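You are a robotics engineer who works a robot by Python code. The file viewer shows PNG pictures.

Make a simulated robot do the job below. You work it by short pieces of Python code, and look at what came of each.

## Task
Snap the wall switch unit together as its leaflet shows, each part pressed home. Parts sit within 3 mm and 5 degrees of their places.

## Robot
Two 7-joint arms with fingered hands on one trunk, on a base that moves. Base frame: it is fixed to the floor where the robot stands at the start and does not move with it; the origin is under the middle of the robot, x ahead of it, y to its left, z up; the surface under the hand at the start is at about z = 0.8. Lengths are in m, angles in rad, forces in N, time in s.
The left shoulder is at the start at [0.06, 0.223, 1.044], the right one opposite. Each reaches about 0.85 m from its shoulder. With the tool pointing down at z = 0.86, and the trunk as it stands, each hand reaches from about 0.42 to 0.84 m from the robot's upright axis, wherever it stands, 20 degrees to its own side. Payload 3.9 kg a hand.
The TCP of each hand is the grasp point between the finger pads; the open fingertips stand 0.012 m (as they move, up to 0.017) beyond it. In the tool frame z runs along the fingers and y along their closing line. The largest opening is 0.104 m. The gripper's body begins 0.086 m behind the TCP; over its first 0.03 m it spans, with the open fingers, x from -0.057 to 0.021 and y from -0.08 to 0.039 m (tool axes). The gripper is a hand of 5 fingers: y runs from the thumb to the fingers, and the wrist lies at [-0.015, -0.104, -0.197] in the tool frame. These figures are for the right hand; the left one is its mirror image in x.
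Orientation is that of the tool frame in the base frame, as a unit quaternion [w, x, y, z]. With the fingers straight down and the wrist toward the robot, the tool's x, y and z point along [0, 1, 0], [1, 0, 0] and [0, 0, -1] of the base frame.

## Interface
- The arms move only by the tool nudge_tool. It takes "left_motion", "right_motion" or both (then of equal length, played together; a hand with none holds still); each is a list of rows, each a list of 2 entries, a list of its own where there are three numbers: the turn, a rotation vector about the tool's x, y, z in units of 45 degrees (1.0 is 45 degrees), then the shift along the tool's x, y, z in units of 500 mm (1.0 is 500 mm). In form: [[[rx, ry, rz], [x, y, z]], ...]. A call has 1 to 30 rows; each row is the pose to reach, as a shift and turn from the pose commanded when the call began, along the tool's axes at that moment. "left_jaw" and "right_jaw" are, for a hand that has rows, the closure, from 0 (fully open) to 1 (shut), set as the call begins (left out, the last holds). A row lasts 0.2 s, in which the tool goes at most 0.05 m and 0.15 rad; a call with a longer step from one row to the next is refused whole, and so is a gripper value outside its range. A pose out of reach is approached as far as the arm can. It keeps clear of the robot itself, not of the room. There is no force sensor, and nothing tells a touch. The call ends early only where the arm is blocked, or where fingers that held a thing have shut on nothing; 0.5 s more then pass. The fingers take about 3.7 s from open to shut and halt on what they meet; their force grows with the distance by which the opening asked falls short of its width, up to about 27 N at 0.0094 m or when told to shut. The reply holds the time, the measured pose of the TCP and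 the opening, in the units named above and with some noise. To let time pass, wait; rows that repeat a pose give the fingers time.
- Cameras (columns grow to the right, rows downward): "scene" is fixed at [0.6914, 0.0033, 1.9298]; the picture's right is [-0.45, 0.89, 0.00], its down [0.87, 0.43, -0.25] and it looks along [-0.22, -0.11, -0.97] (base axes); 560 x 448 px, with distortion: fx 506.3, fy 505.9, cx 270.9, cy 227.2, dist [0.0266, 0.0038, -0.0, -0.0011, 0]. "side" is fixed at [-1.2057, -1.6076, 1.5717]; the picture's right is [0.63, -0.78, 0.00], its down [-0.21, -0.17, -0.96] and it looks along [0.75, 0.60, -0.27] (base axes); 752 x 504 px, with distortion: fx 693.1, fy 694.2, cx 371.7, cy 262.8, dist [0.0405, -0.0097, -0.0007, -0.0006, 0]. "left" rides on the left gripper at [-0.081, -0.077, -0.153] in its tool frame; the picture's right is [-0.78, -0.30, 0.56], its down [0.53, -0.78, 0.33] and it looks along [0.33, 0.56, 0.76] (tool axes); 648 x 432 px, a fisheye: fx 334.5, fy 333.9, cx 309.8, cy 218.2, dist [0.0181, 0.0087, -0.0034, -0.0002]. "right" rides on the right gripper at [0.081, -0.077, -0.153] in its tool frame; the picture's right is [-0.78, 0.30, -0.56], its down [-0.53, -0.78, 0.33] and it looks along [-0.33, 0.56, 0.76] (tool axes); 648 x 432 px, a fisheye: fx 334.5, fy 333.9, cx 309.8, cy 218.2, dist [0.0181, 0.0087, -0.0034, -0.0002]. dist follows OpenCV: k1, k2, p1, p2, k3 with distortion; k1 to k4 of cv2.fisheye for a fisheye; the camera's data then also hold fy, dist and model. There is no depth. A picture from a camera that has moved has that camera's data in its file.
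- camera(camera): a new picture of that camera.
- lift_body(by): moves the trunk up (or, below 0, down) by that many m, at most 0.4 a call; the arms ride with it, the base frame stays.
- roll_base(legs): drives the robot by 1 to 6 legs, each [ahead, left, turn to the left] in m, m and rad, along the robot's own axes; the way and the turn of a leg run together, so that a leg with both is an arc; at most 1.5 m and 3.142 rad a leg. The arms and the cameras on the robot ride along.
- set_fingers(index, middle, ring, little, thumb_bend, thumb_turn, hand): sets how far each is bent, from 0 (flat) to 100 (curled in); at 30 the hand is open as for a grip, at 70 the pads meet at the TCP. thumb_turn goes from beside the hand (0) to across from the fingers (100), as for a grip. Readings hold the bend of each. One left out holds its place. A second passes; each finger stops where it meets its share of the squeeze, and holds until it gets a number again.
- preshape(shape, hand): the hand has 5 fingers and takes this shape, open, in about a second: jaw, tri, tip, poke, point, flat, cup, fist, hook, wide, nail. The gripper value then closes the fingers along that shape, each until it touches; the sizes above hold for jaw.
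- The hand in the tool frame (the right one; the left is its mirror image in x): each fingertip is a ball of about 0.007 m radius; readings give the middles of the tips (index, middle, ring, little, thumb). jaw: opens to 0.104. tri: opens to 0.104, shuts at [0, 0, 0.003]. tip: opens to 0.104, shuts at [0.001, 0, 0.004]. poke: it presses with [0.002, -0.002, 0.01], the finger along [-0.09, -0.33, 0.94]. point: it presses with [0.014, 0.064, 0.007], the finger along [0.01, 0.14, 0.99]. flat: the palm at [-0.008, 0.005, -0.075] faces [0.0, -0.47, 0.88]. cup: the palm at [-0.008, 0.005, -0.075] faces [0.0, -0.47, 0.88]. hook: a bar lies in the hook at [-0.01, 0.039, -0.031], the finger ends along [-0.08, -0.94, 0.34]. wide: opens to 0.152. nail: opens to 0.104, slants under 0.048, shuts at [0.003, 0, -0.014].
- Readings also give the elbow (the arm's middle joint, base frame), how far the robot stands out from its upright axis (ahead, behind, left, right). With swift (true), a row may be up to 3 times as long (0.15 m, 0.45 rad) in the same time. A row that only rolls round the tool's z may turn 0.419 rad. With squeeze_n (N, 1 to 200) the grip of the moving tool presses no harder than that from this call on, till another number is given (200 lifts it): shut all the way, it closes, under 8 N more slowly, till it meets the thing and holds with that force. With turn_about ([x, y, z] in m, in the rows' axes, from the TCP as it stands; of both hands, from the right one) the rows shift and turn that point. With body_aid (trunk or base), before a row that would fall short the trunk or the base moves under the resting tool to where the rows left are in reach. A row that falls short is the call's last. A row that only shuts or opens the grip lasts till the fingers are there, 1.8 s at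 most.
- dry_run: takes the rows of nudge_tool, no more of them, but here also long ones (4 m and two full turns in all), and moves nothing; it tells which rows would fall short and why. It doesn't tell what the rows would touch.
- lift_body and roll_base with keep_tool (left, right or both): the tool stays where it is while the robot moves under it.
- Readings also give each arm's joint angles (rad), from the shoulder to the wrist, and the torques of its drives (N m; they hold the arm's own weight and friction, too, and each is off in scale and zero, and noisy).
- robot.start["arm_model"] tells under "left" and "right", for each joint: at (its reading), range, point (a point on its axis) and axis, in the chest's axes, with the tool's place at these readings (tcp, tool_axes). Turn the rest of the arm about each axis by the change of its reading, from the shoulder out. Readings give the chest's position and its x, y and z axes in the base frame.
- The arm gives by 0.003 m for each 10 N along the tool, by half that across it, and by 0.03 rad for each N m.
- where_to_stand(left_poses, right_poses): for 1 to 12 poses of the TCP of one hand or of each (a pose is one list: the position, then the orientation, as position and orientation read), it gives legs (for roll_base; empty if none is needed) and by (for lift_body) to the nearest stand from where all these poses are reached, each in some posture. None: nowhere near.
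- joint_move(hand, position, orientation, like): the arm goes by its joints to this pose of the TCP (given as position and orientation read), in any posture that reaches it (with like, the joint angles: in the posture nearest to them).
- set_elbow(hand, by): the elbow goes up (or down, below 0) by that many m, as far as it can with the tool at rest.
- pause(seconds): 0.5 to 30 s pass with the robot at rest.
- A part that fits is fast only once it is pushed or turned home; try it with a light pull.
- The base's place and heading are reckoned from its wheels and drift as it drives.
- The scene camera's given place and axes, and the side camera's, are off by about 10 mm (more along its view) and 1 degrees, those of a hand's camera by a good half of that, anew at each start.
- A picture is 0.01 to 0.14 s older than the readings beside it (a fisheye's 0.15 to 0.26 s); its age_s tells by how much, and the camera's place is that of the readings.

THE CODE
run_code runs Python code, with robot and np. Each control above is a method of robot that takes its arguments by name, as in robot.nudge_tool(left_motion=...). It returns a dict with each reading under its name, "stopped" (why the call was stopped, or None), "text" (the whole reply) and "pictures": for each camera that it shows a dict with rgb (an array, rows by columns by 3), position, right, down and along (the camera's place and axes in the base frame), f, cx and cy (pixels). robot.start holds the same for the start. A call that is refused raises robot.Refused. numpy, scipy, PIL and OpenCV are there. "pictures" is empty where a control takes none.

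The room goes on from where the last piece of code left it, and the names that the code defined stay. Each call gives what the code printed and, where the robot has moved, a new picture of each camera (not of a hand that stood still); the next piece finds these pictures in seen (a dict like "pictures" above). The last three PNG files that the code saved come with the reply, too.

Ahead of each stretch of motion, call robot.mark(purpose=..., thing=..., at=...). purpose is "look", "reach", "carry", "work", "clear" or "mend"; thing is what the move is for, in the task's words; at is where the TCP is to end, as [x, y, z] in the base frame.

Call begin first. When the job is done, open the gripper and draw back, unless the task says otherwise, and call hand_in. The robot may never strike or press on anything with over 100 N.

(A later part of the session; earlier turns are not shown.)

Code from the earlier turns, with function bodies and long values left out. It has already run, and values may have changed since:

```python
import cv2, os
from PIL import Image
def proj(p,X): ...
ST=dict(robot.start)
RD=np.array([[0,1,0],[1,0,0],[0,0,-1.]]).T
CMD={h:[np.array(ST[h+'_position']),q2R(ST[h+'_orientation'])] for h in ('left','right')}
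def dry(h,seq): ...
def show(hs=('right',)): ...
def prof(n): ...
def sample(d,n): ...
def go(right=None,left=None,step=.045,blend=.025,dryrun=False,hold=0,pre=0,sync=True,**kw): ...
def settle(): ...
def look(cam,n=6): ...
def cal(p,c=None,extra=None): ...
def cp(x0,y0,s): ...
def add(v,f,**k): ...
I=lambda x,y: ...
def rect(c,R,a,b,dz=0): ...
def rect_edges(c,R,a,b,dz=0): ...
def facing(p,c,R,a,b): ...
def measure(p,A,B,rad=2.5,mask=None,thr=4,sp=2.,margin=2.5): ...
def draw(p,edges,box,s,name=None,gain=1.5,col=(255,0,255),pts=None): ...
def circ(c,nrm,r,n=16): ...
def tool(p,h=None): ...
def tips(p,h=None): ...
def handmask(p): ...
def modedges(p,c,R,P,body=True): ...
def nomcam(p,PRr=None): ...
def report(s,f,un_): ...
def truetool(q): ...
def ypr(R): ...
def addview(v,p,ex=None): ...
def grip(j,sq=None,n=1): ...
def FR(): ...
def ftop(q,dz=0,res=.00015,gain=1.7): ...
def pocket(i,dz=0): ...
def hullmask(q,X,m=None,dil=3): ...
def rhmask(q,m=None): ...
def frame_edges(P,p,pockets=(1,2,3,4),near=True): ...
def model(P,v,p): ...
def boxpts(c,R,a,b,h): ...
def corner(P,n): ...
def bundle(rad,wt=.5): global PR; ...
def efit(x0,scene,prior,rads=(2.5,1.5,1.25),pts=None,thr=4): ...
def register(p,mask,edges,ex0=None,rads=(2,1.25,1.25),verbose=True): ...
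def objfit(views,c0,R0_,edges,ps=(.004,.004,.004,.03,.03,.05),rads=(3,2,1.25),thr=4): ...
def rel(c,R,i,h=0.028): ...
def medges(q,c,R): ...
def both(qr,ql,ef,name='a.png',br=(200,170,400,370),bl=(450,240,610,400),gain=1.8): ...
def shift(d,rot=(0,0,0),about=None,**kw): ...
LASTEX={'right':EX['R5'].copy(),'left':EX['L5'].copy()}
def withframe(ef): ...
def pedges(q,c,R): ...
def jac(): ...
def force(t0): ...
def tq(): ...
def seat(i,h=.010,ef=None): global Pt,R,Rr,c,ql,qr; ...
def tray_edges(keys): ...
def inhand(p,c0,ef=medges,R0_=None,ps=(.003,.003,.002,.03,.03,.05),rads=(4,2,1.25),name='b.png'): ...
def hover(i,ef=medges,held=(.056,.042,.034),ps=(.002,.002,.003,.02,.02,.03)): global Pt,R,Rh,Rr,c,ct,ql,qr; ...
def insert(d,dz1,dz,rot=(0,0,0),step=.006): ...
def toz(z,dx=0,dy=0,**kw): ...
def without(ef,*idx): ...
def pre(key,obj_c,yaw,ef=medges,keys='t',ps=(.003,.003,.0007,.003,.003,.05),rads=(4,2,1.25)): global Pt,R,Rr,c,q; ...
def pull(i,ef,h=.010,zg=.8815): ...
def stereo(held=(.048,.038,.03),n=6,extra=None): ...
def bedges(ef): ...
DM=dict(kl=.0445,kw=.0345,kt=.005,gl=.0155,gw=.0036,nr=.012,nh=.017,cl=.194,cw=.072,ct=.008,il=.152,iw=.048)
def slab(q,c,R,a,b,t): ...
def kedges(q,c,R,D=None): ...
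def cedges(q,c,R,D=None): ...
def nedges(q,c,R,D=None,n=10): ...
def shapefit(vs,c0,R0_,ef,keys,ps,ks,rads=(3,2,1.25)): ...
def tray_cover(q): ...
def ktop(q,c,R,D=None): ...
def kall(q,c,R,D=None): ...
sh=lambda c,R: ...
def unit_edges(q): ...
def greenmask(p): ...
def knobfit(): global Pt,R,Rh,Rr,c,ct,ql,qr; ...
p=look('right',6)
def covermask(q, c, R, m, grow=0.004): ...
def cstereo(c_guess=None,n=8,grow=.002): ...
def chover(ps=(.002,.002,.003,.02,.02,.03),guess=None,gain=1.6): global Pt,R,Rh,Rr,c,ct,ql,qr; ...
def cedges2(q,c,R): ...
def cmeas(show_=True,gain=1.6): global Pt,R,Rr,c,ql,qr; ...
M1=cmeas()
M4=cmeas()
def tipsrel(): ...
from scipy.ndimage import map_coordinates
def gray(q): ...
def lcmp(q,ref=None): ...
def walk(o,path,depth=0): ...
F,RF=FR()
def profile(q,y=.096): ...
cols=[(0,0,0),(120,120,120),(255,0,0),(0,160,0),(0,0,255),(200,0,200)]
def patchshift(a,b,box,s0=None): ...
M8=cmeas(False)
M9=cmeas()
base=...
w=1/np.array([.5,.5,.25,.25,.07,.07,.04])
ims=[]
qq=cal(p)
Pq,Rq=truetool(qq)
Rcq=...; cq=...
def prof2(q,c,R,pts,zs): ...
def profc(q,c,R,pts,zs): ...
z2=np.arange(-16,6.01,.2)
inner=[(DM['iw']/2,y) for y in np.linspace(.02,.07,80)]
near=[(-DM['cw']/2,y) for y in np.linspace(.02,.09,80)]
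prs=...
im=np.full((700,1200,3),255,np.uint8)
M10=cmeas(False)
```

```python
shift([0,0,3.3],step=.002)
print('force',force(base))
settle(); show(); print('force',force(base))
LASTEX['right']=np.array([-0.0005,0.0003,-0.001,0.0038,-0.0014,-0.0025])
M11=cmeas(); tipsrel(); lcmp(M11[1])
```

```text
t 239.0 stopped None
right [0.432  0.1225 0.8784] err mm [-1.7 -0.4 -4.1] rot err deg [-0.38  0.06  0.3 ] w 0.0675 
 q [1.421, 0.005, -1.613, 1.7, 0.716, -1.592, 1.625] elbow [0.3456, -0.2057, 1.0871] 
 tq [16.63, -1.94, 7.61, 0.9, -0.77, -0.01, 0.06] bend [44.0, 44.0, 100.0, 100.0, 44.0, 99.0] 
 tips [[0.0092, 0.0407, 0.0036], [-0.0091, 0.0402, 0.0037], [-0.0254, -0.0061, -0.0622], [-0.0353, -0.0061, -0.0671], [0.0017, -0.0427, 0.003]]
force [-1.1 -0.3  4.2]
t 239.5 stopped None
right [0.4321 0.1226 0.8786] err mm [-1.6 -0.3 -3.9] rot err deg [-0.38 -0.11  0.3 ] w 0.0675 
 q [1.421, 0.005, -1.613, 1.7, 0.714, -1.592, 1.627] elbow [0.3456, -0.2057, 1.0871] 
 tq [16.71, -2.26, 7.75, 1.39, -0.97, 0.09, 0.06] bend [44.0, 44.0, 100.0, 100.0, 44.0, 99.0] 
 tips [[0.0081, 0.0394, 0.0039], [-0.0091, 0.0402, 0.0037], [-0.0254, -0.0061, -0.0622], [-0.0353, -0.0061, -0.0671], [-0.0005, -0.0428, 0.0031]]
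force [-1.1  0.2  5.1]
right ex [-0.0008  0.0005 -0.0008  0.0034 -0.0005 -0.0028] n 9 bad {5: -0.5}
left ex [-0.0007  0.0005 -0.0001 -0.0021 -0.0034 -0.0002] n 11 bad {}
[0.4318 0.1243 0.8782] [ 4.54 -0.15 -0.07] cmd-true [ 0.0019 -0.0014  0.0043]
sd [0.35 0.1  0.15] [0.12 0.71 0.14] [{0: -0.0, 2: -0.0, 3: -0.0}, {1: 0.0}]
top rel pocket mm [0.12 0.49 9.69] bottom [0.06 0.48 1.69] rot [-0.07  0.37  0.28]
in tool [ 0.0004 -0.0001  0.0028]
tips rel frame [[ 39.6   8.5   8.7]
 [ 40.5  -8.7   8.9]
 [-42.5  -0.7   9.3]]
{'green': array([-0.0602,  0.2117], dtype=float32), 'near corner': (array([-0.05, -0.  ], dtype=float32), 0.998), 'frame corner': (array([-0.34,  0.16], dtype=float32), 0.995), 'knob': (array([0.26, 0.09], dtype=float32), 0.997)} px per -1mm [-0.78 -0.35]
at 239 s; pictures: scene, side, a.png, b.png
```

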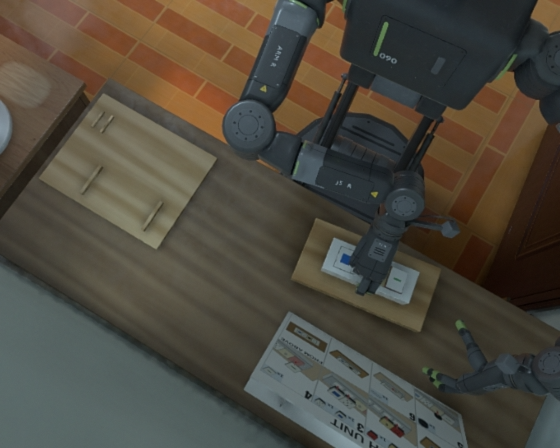

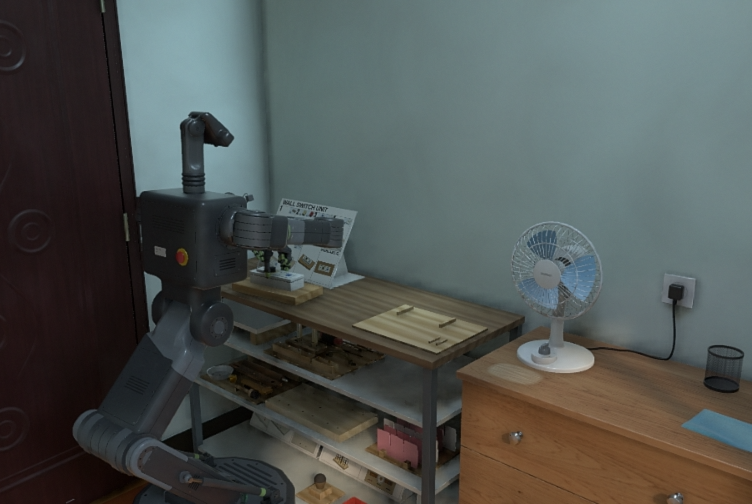

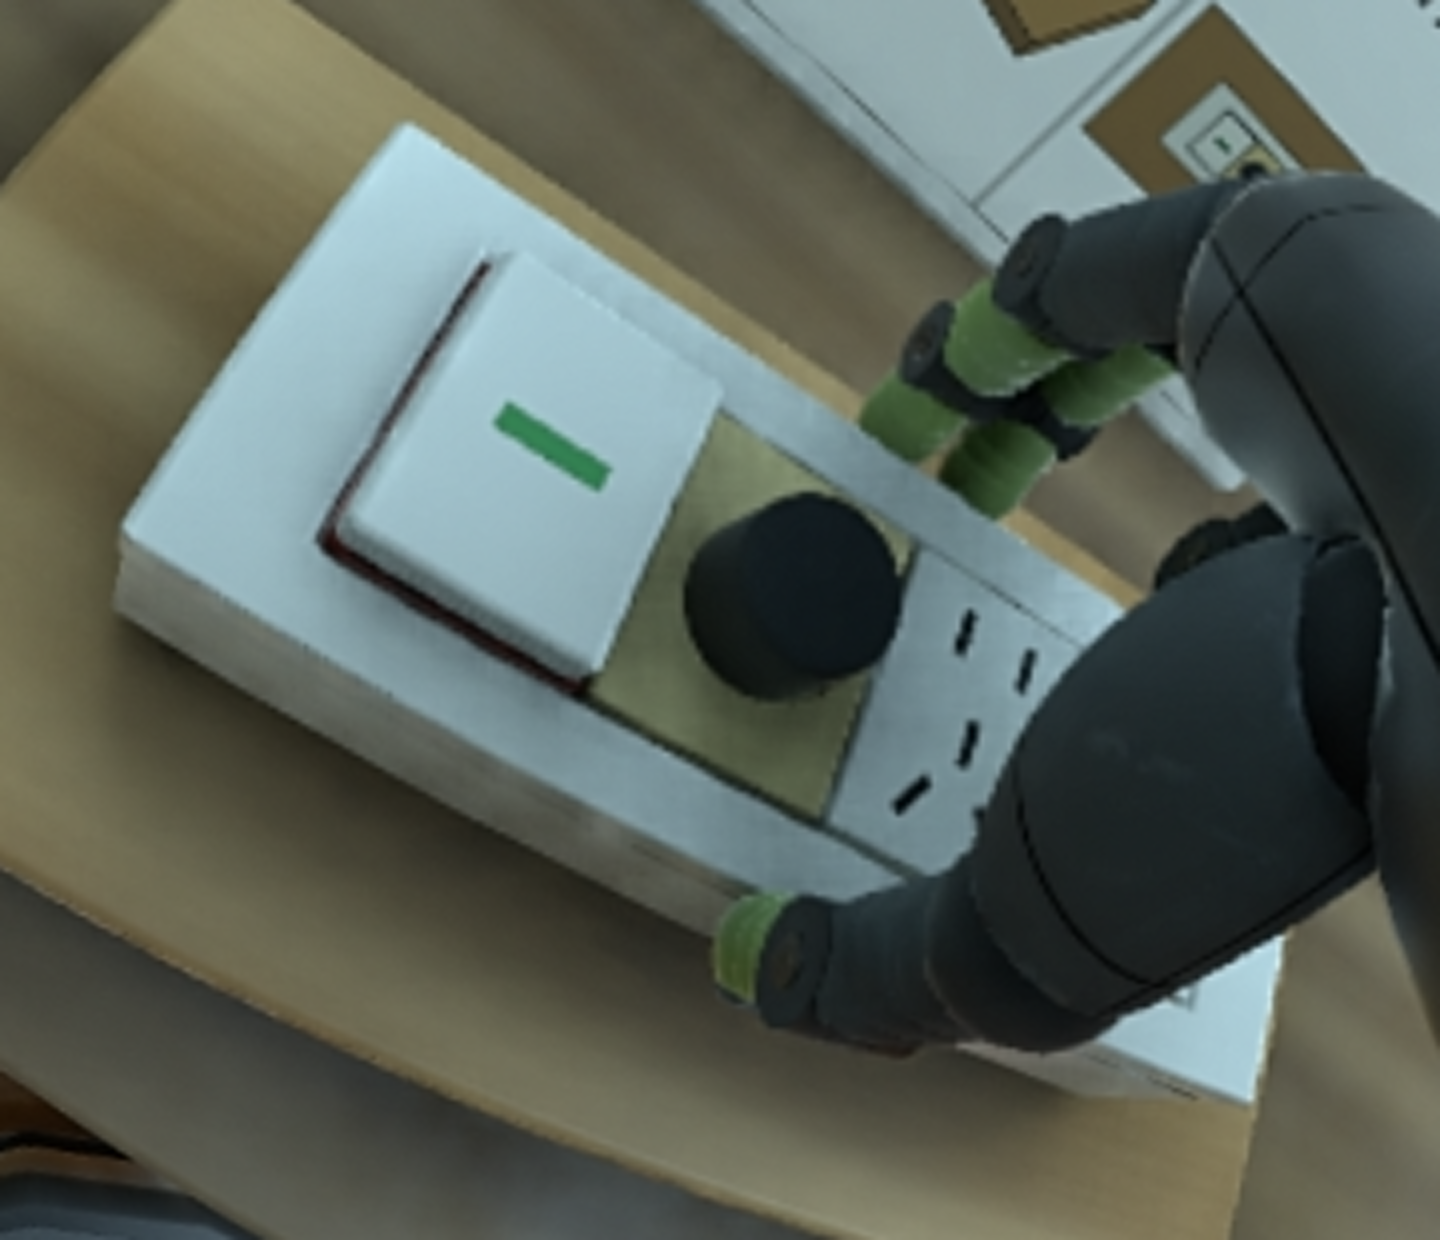

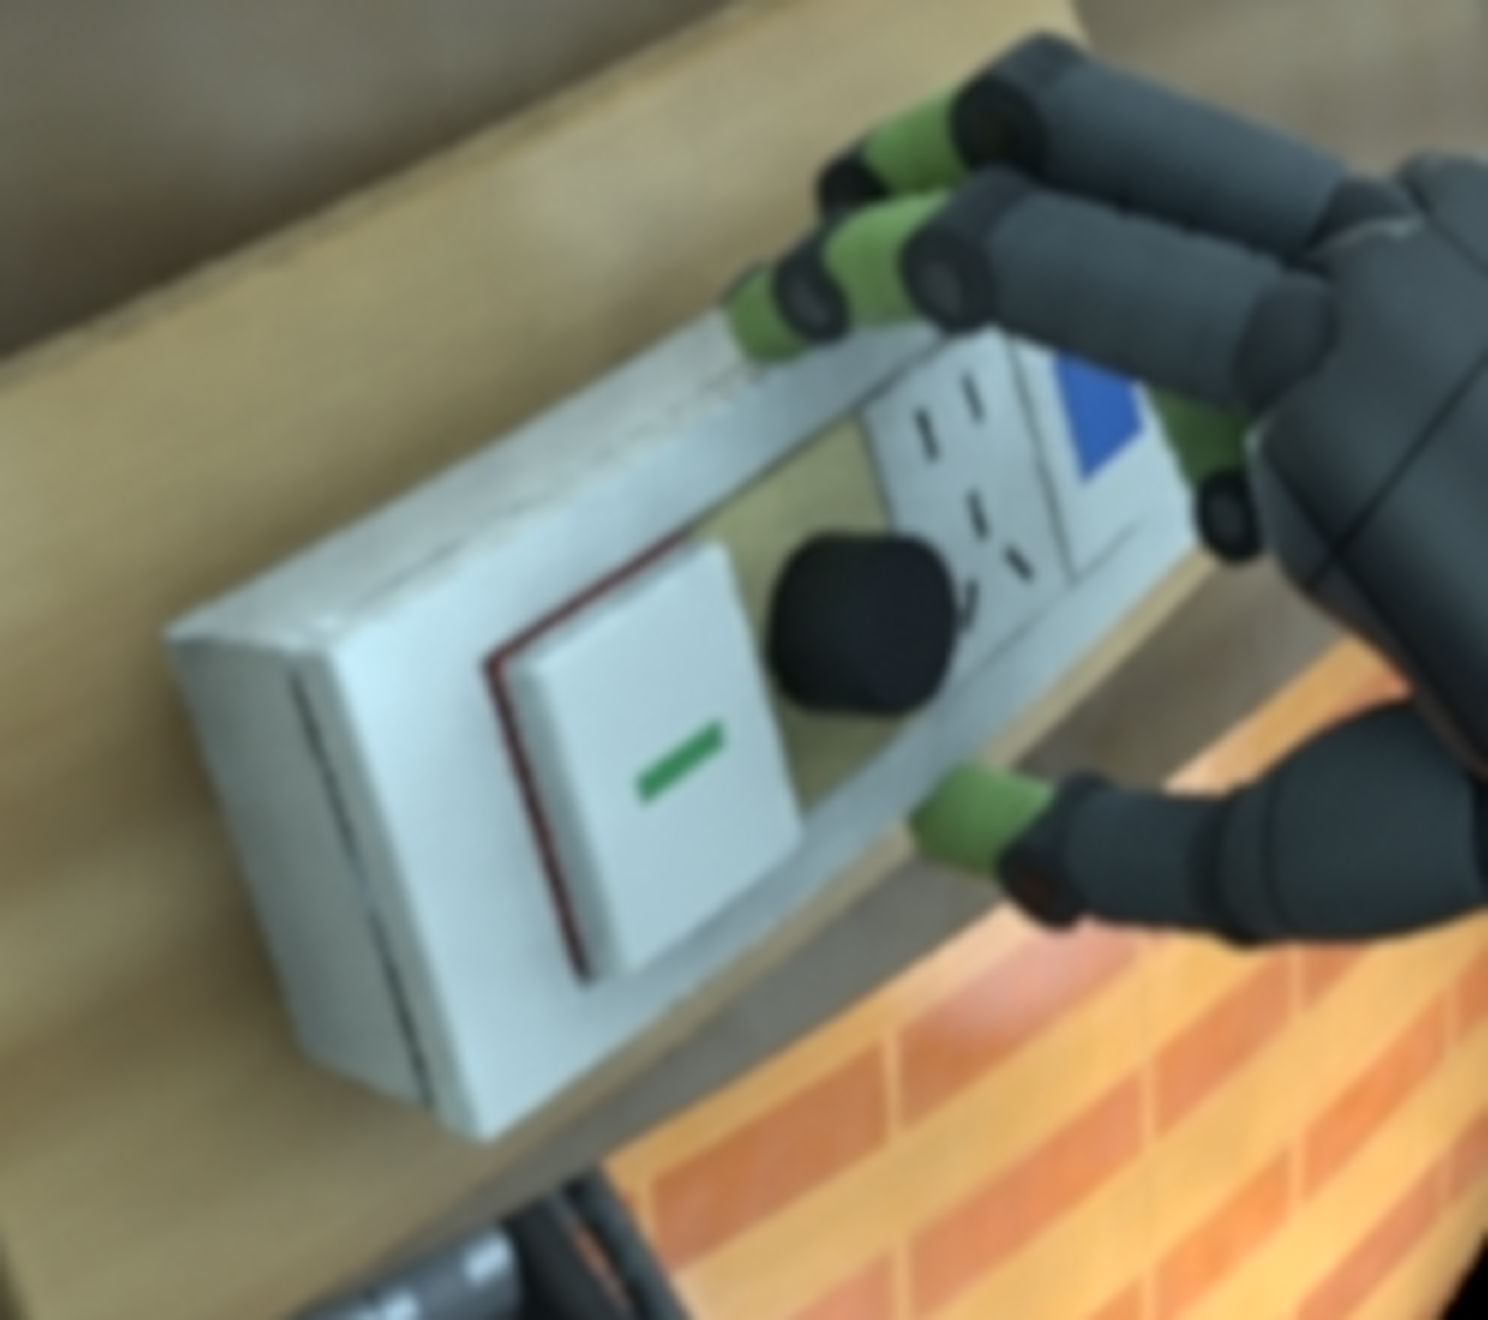

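```python
P,R_=CMD['right']
wps=[(P+[0,0,.05],R_),([.47,-.02,.97],R_)]
print(dry('right',wps))
robot.mark(purpose='clear',thing='wall switch unit',at=[.47,-.02,.97])
go(right=wps,step=.035,blend=.012,sync=False,pre=3,right_jaw=0,squeeze_n=200)
settle()
pr_=look('right',10); pl_=look('left',10); ps_=look('scene',10)
qr=cal(pr_); ql=cal(pl_,extra=LASTEX['left'])
lcmp(ql)
draw(qr,[],(20,0,420,300),4,'a.png',1.6); draw(ql,[],(400,200,648,420),6,'b.png',1.6)
a=np.asarray(ps_['rgb'],float)[200:448,240:480]; Image.fromarray(np.clip(cv2.resize(a,None,fx=5,fy=5,interpolation=cv2.INTER_CUBIC)*1.4,0,255).astype(np.uint8)[::-1,::-1]).save('c.png')
```

```text
every row is in reach
t 244.2 stopped None
right [ 0.468  -0.0189  0.969 ] err mm [-2.   1.1 -1. ] rot err deg [-0.22 -0.1   0.3 ] w 0.0986 
 q [1.567, 0.436, -1.457, 1.969, 0.911, -1.58, 1.417] elbow [0.3294, -0.3421, 1.1372] 
 tq [14.88, 0.27, 6.23, -0.33, -0.65, 0.18, 0.0] bend [30.0, 30.0, 95.0, 96.0, 33.0, 98.0] 
 tips [[0.0089, 0.0579, 0.003], [-0.0081, 0.0585, 0.0041], [-0.0252, -0.0066, -0.0541], [-0.0357, -0.0078, -0.0628], [0.0002, -0.0596, 0.002]]
{'green': array([ 0.1765, -0.158 ], dtype=float32), 'near corner': (array([ 0.23, -0.06], dtype=float32), 0.999), 'frame corner': (array([-0.09,  0.17], dtype=float32), 0.999), 'knob': (array([-0.27,  0.14], dtype=float32), 0.998)} px per -1mm [-0.77 -0.35]
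at 245 s; pictures: scene, right, side, a.png, b.png, c.png
```

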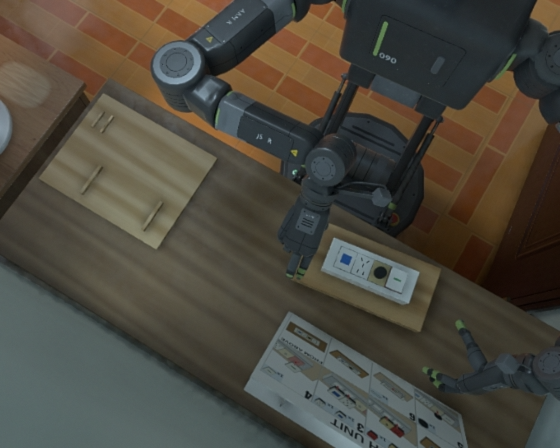

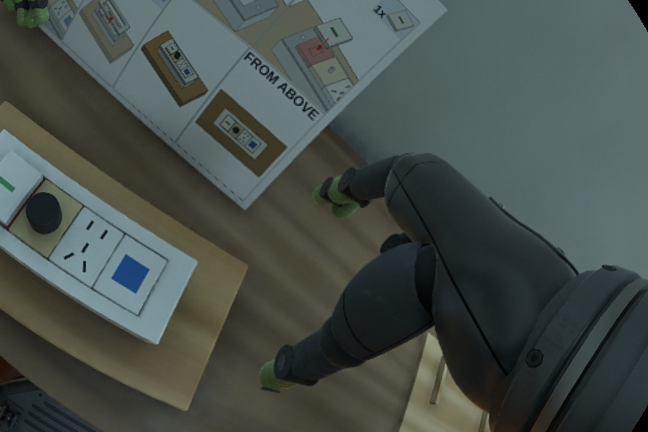

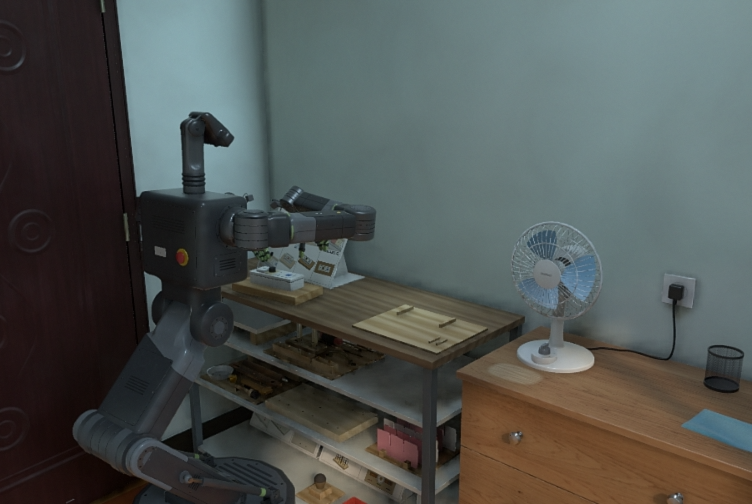

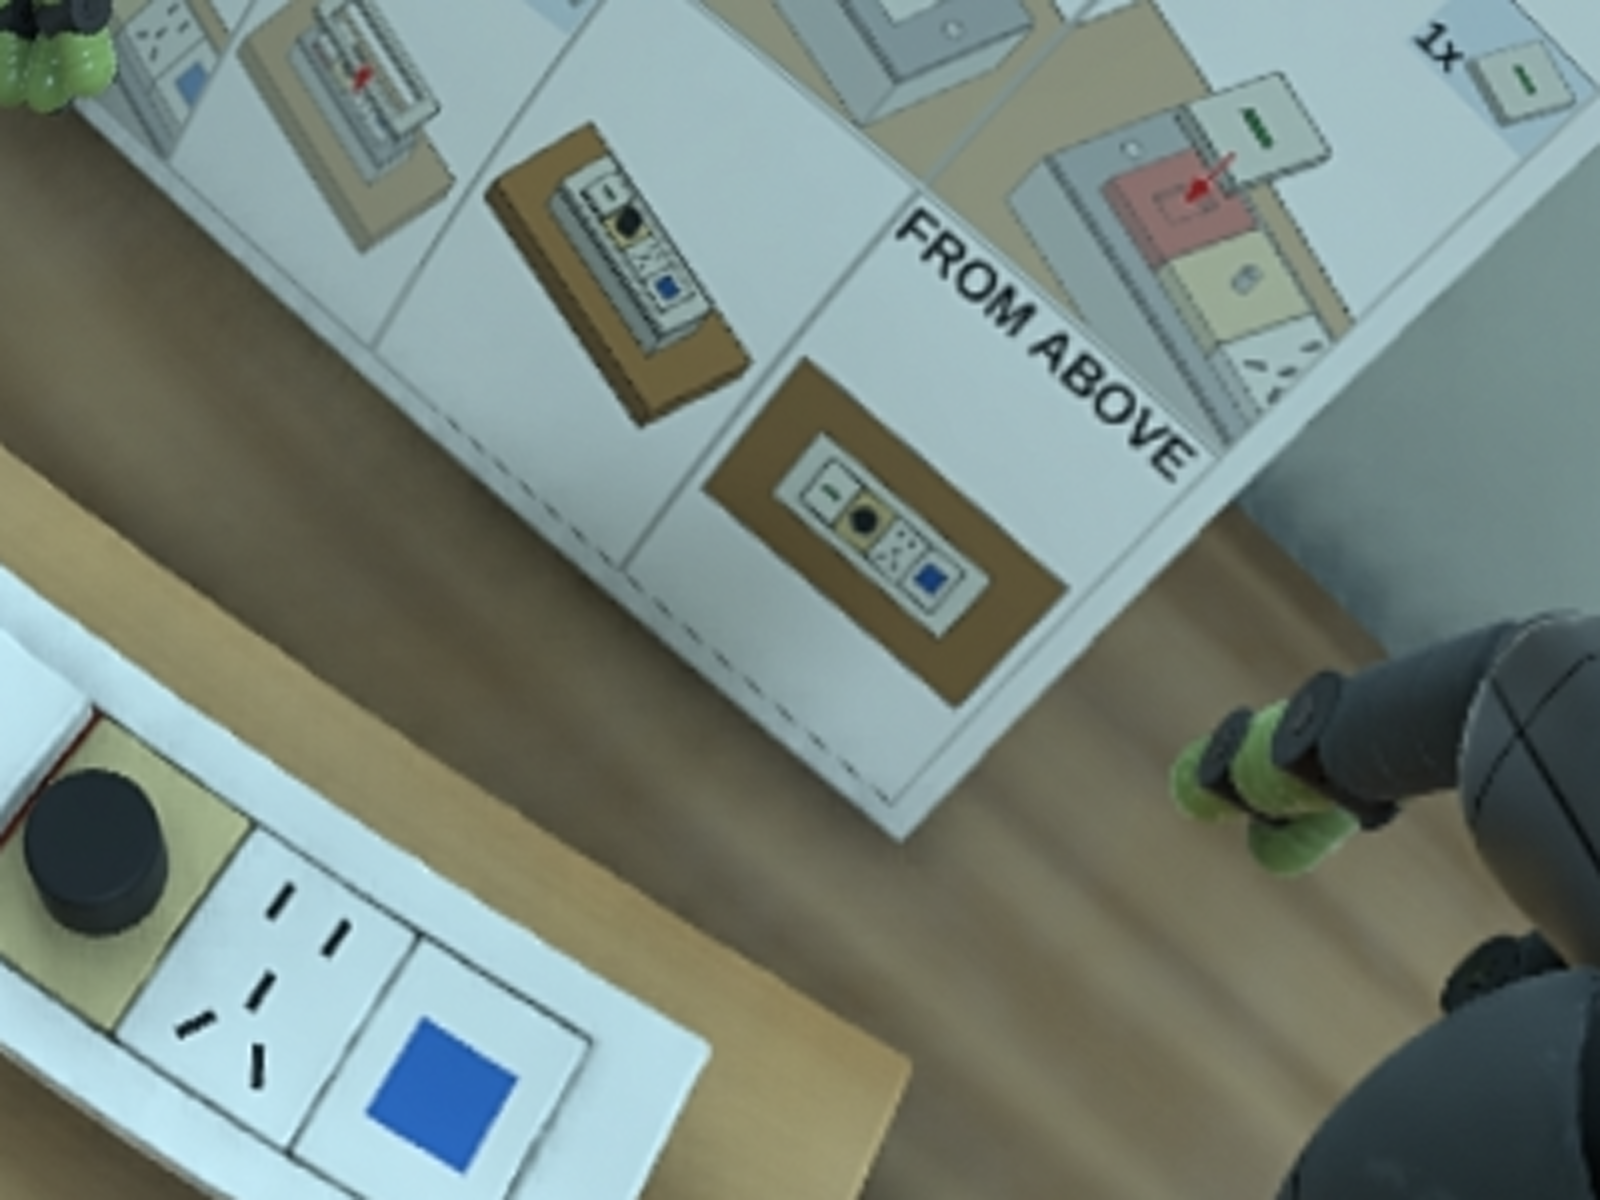

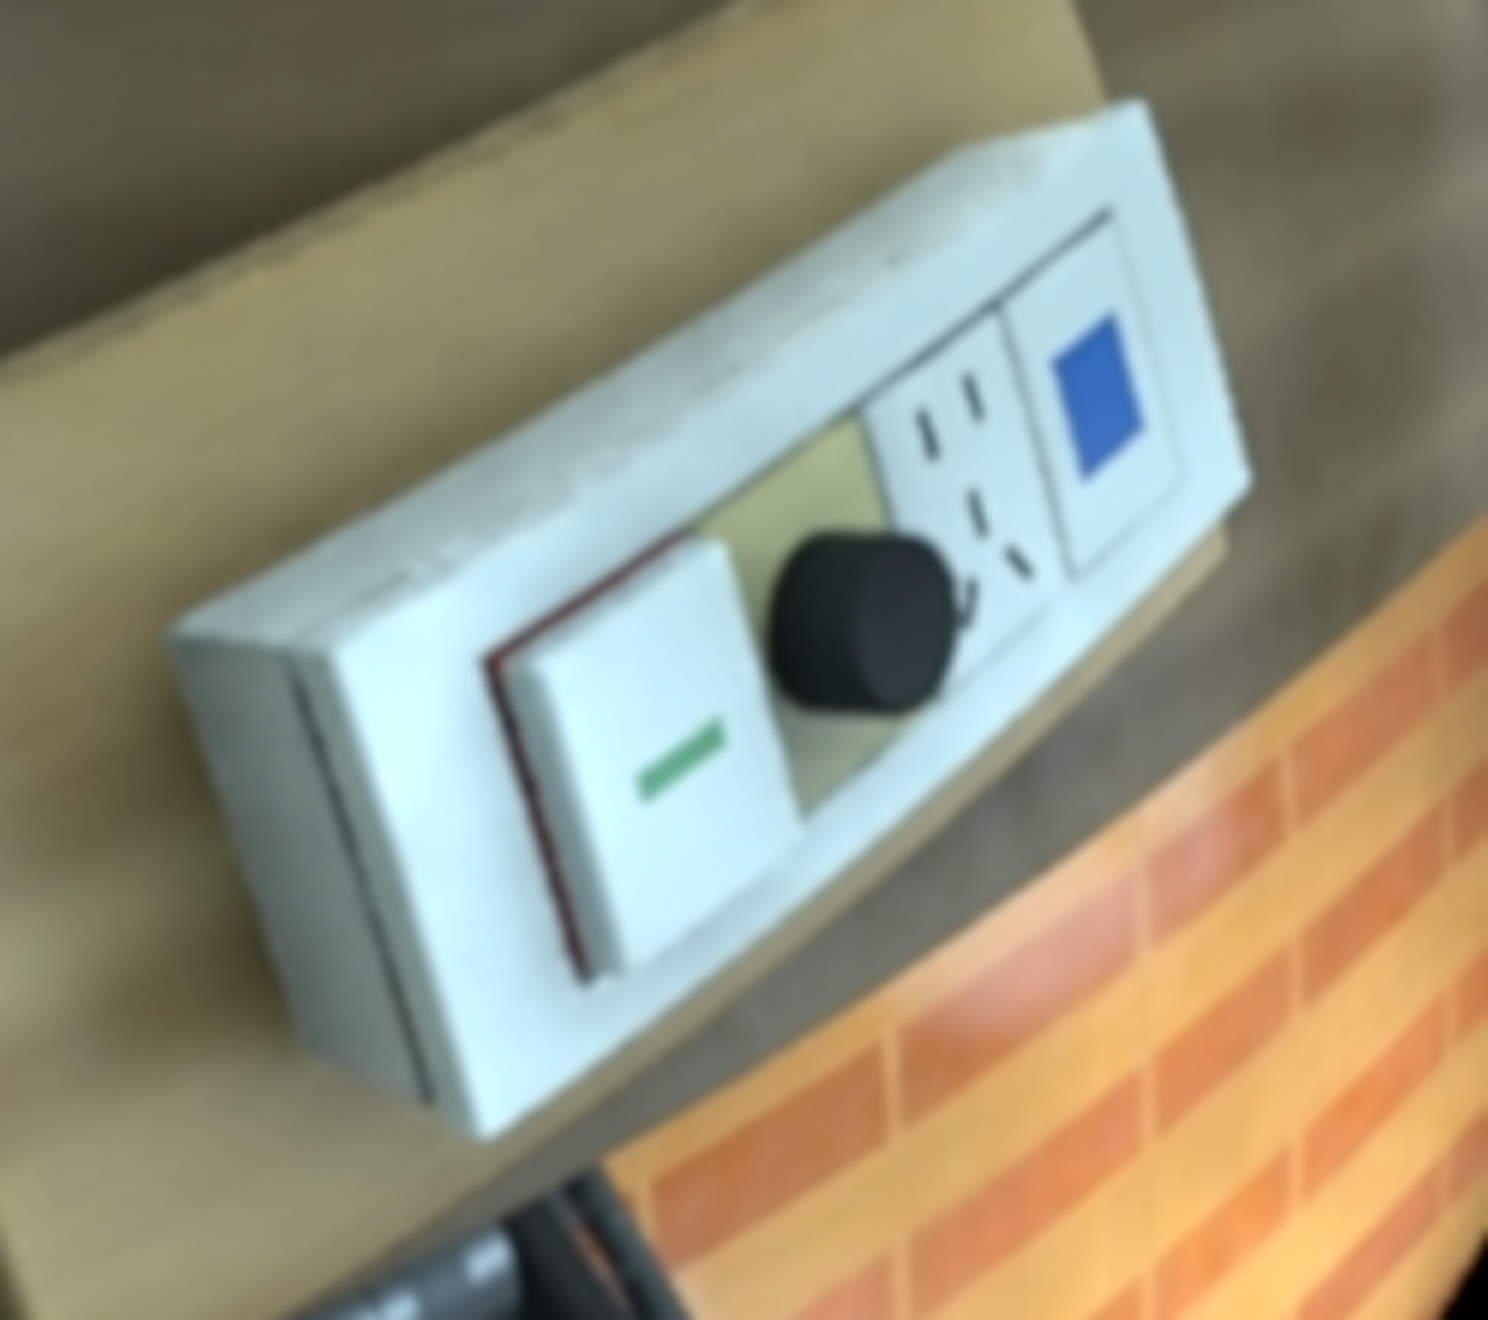

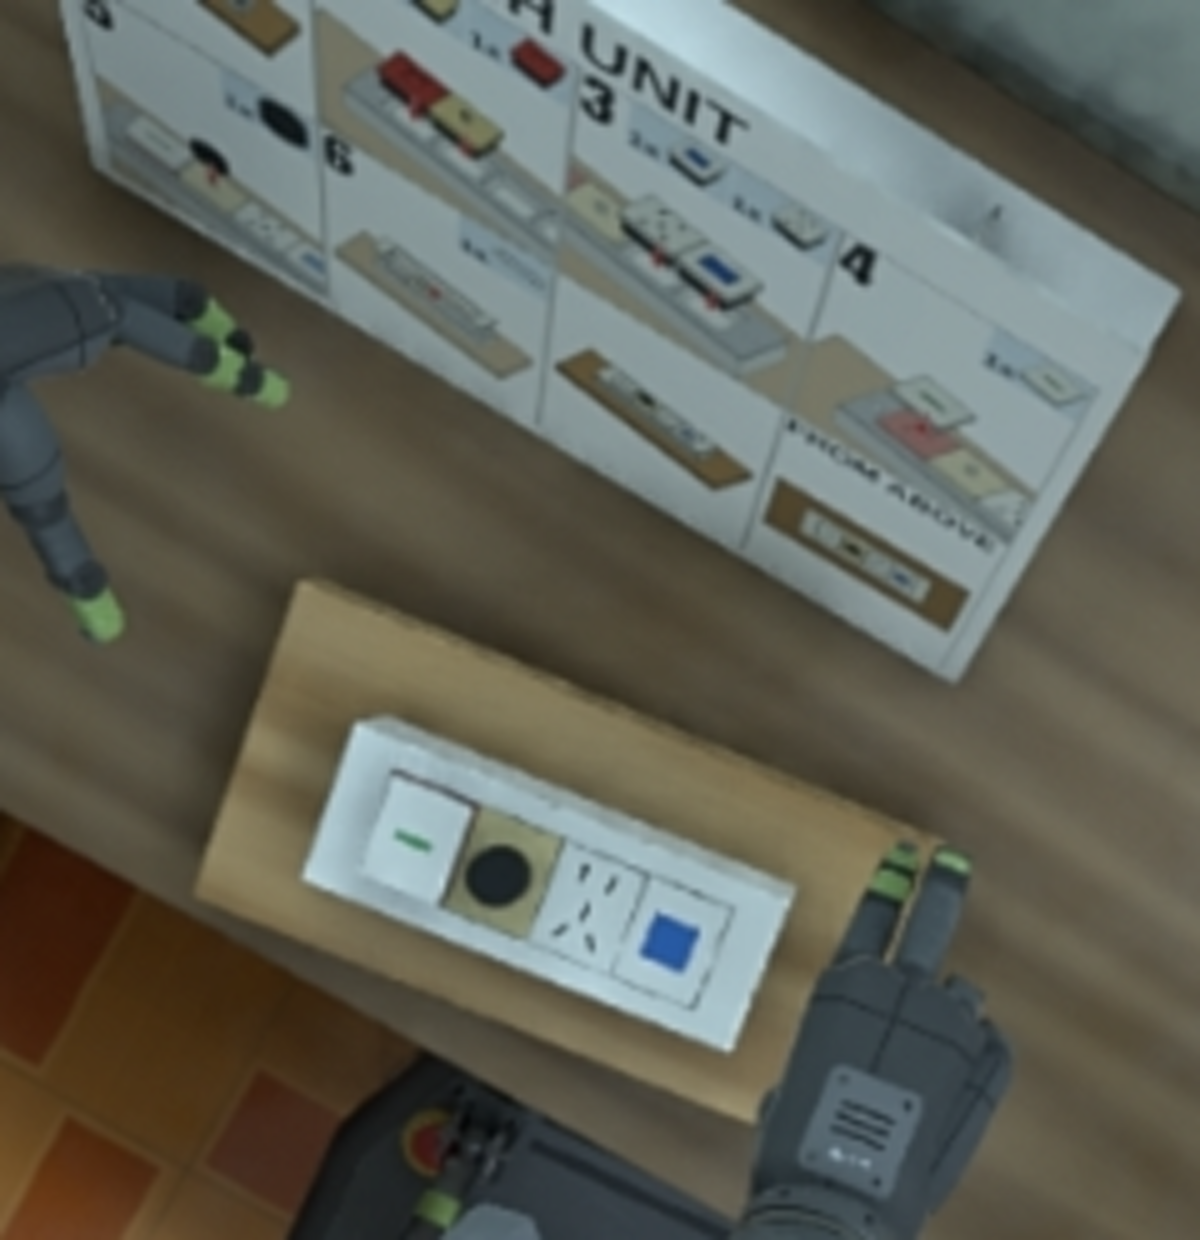

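Request:
hand_in()

```text
Handed in.
```

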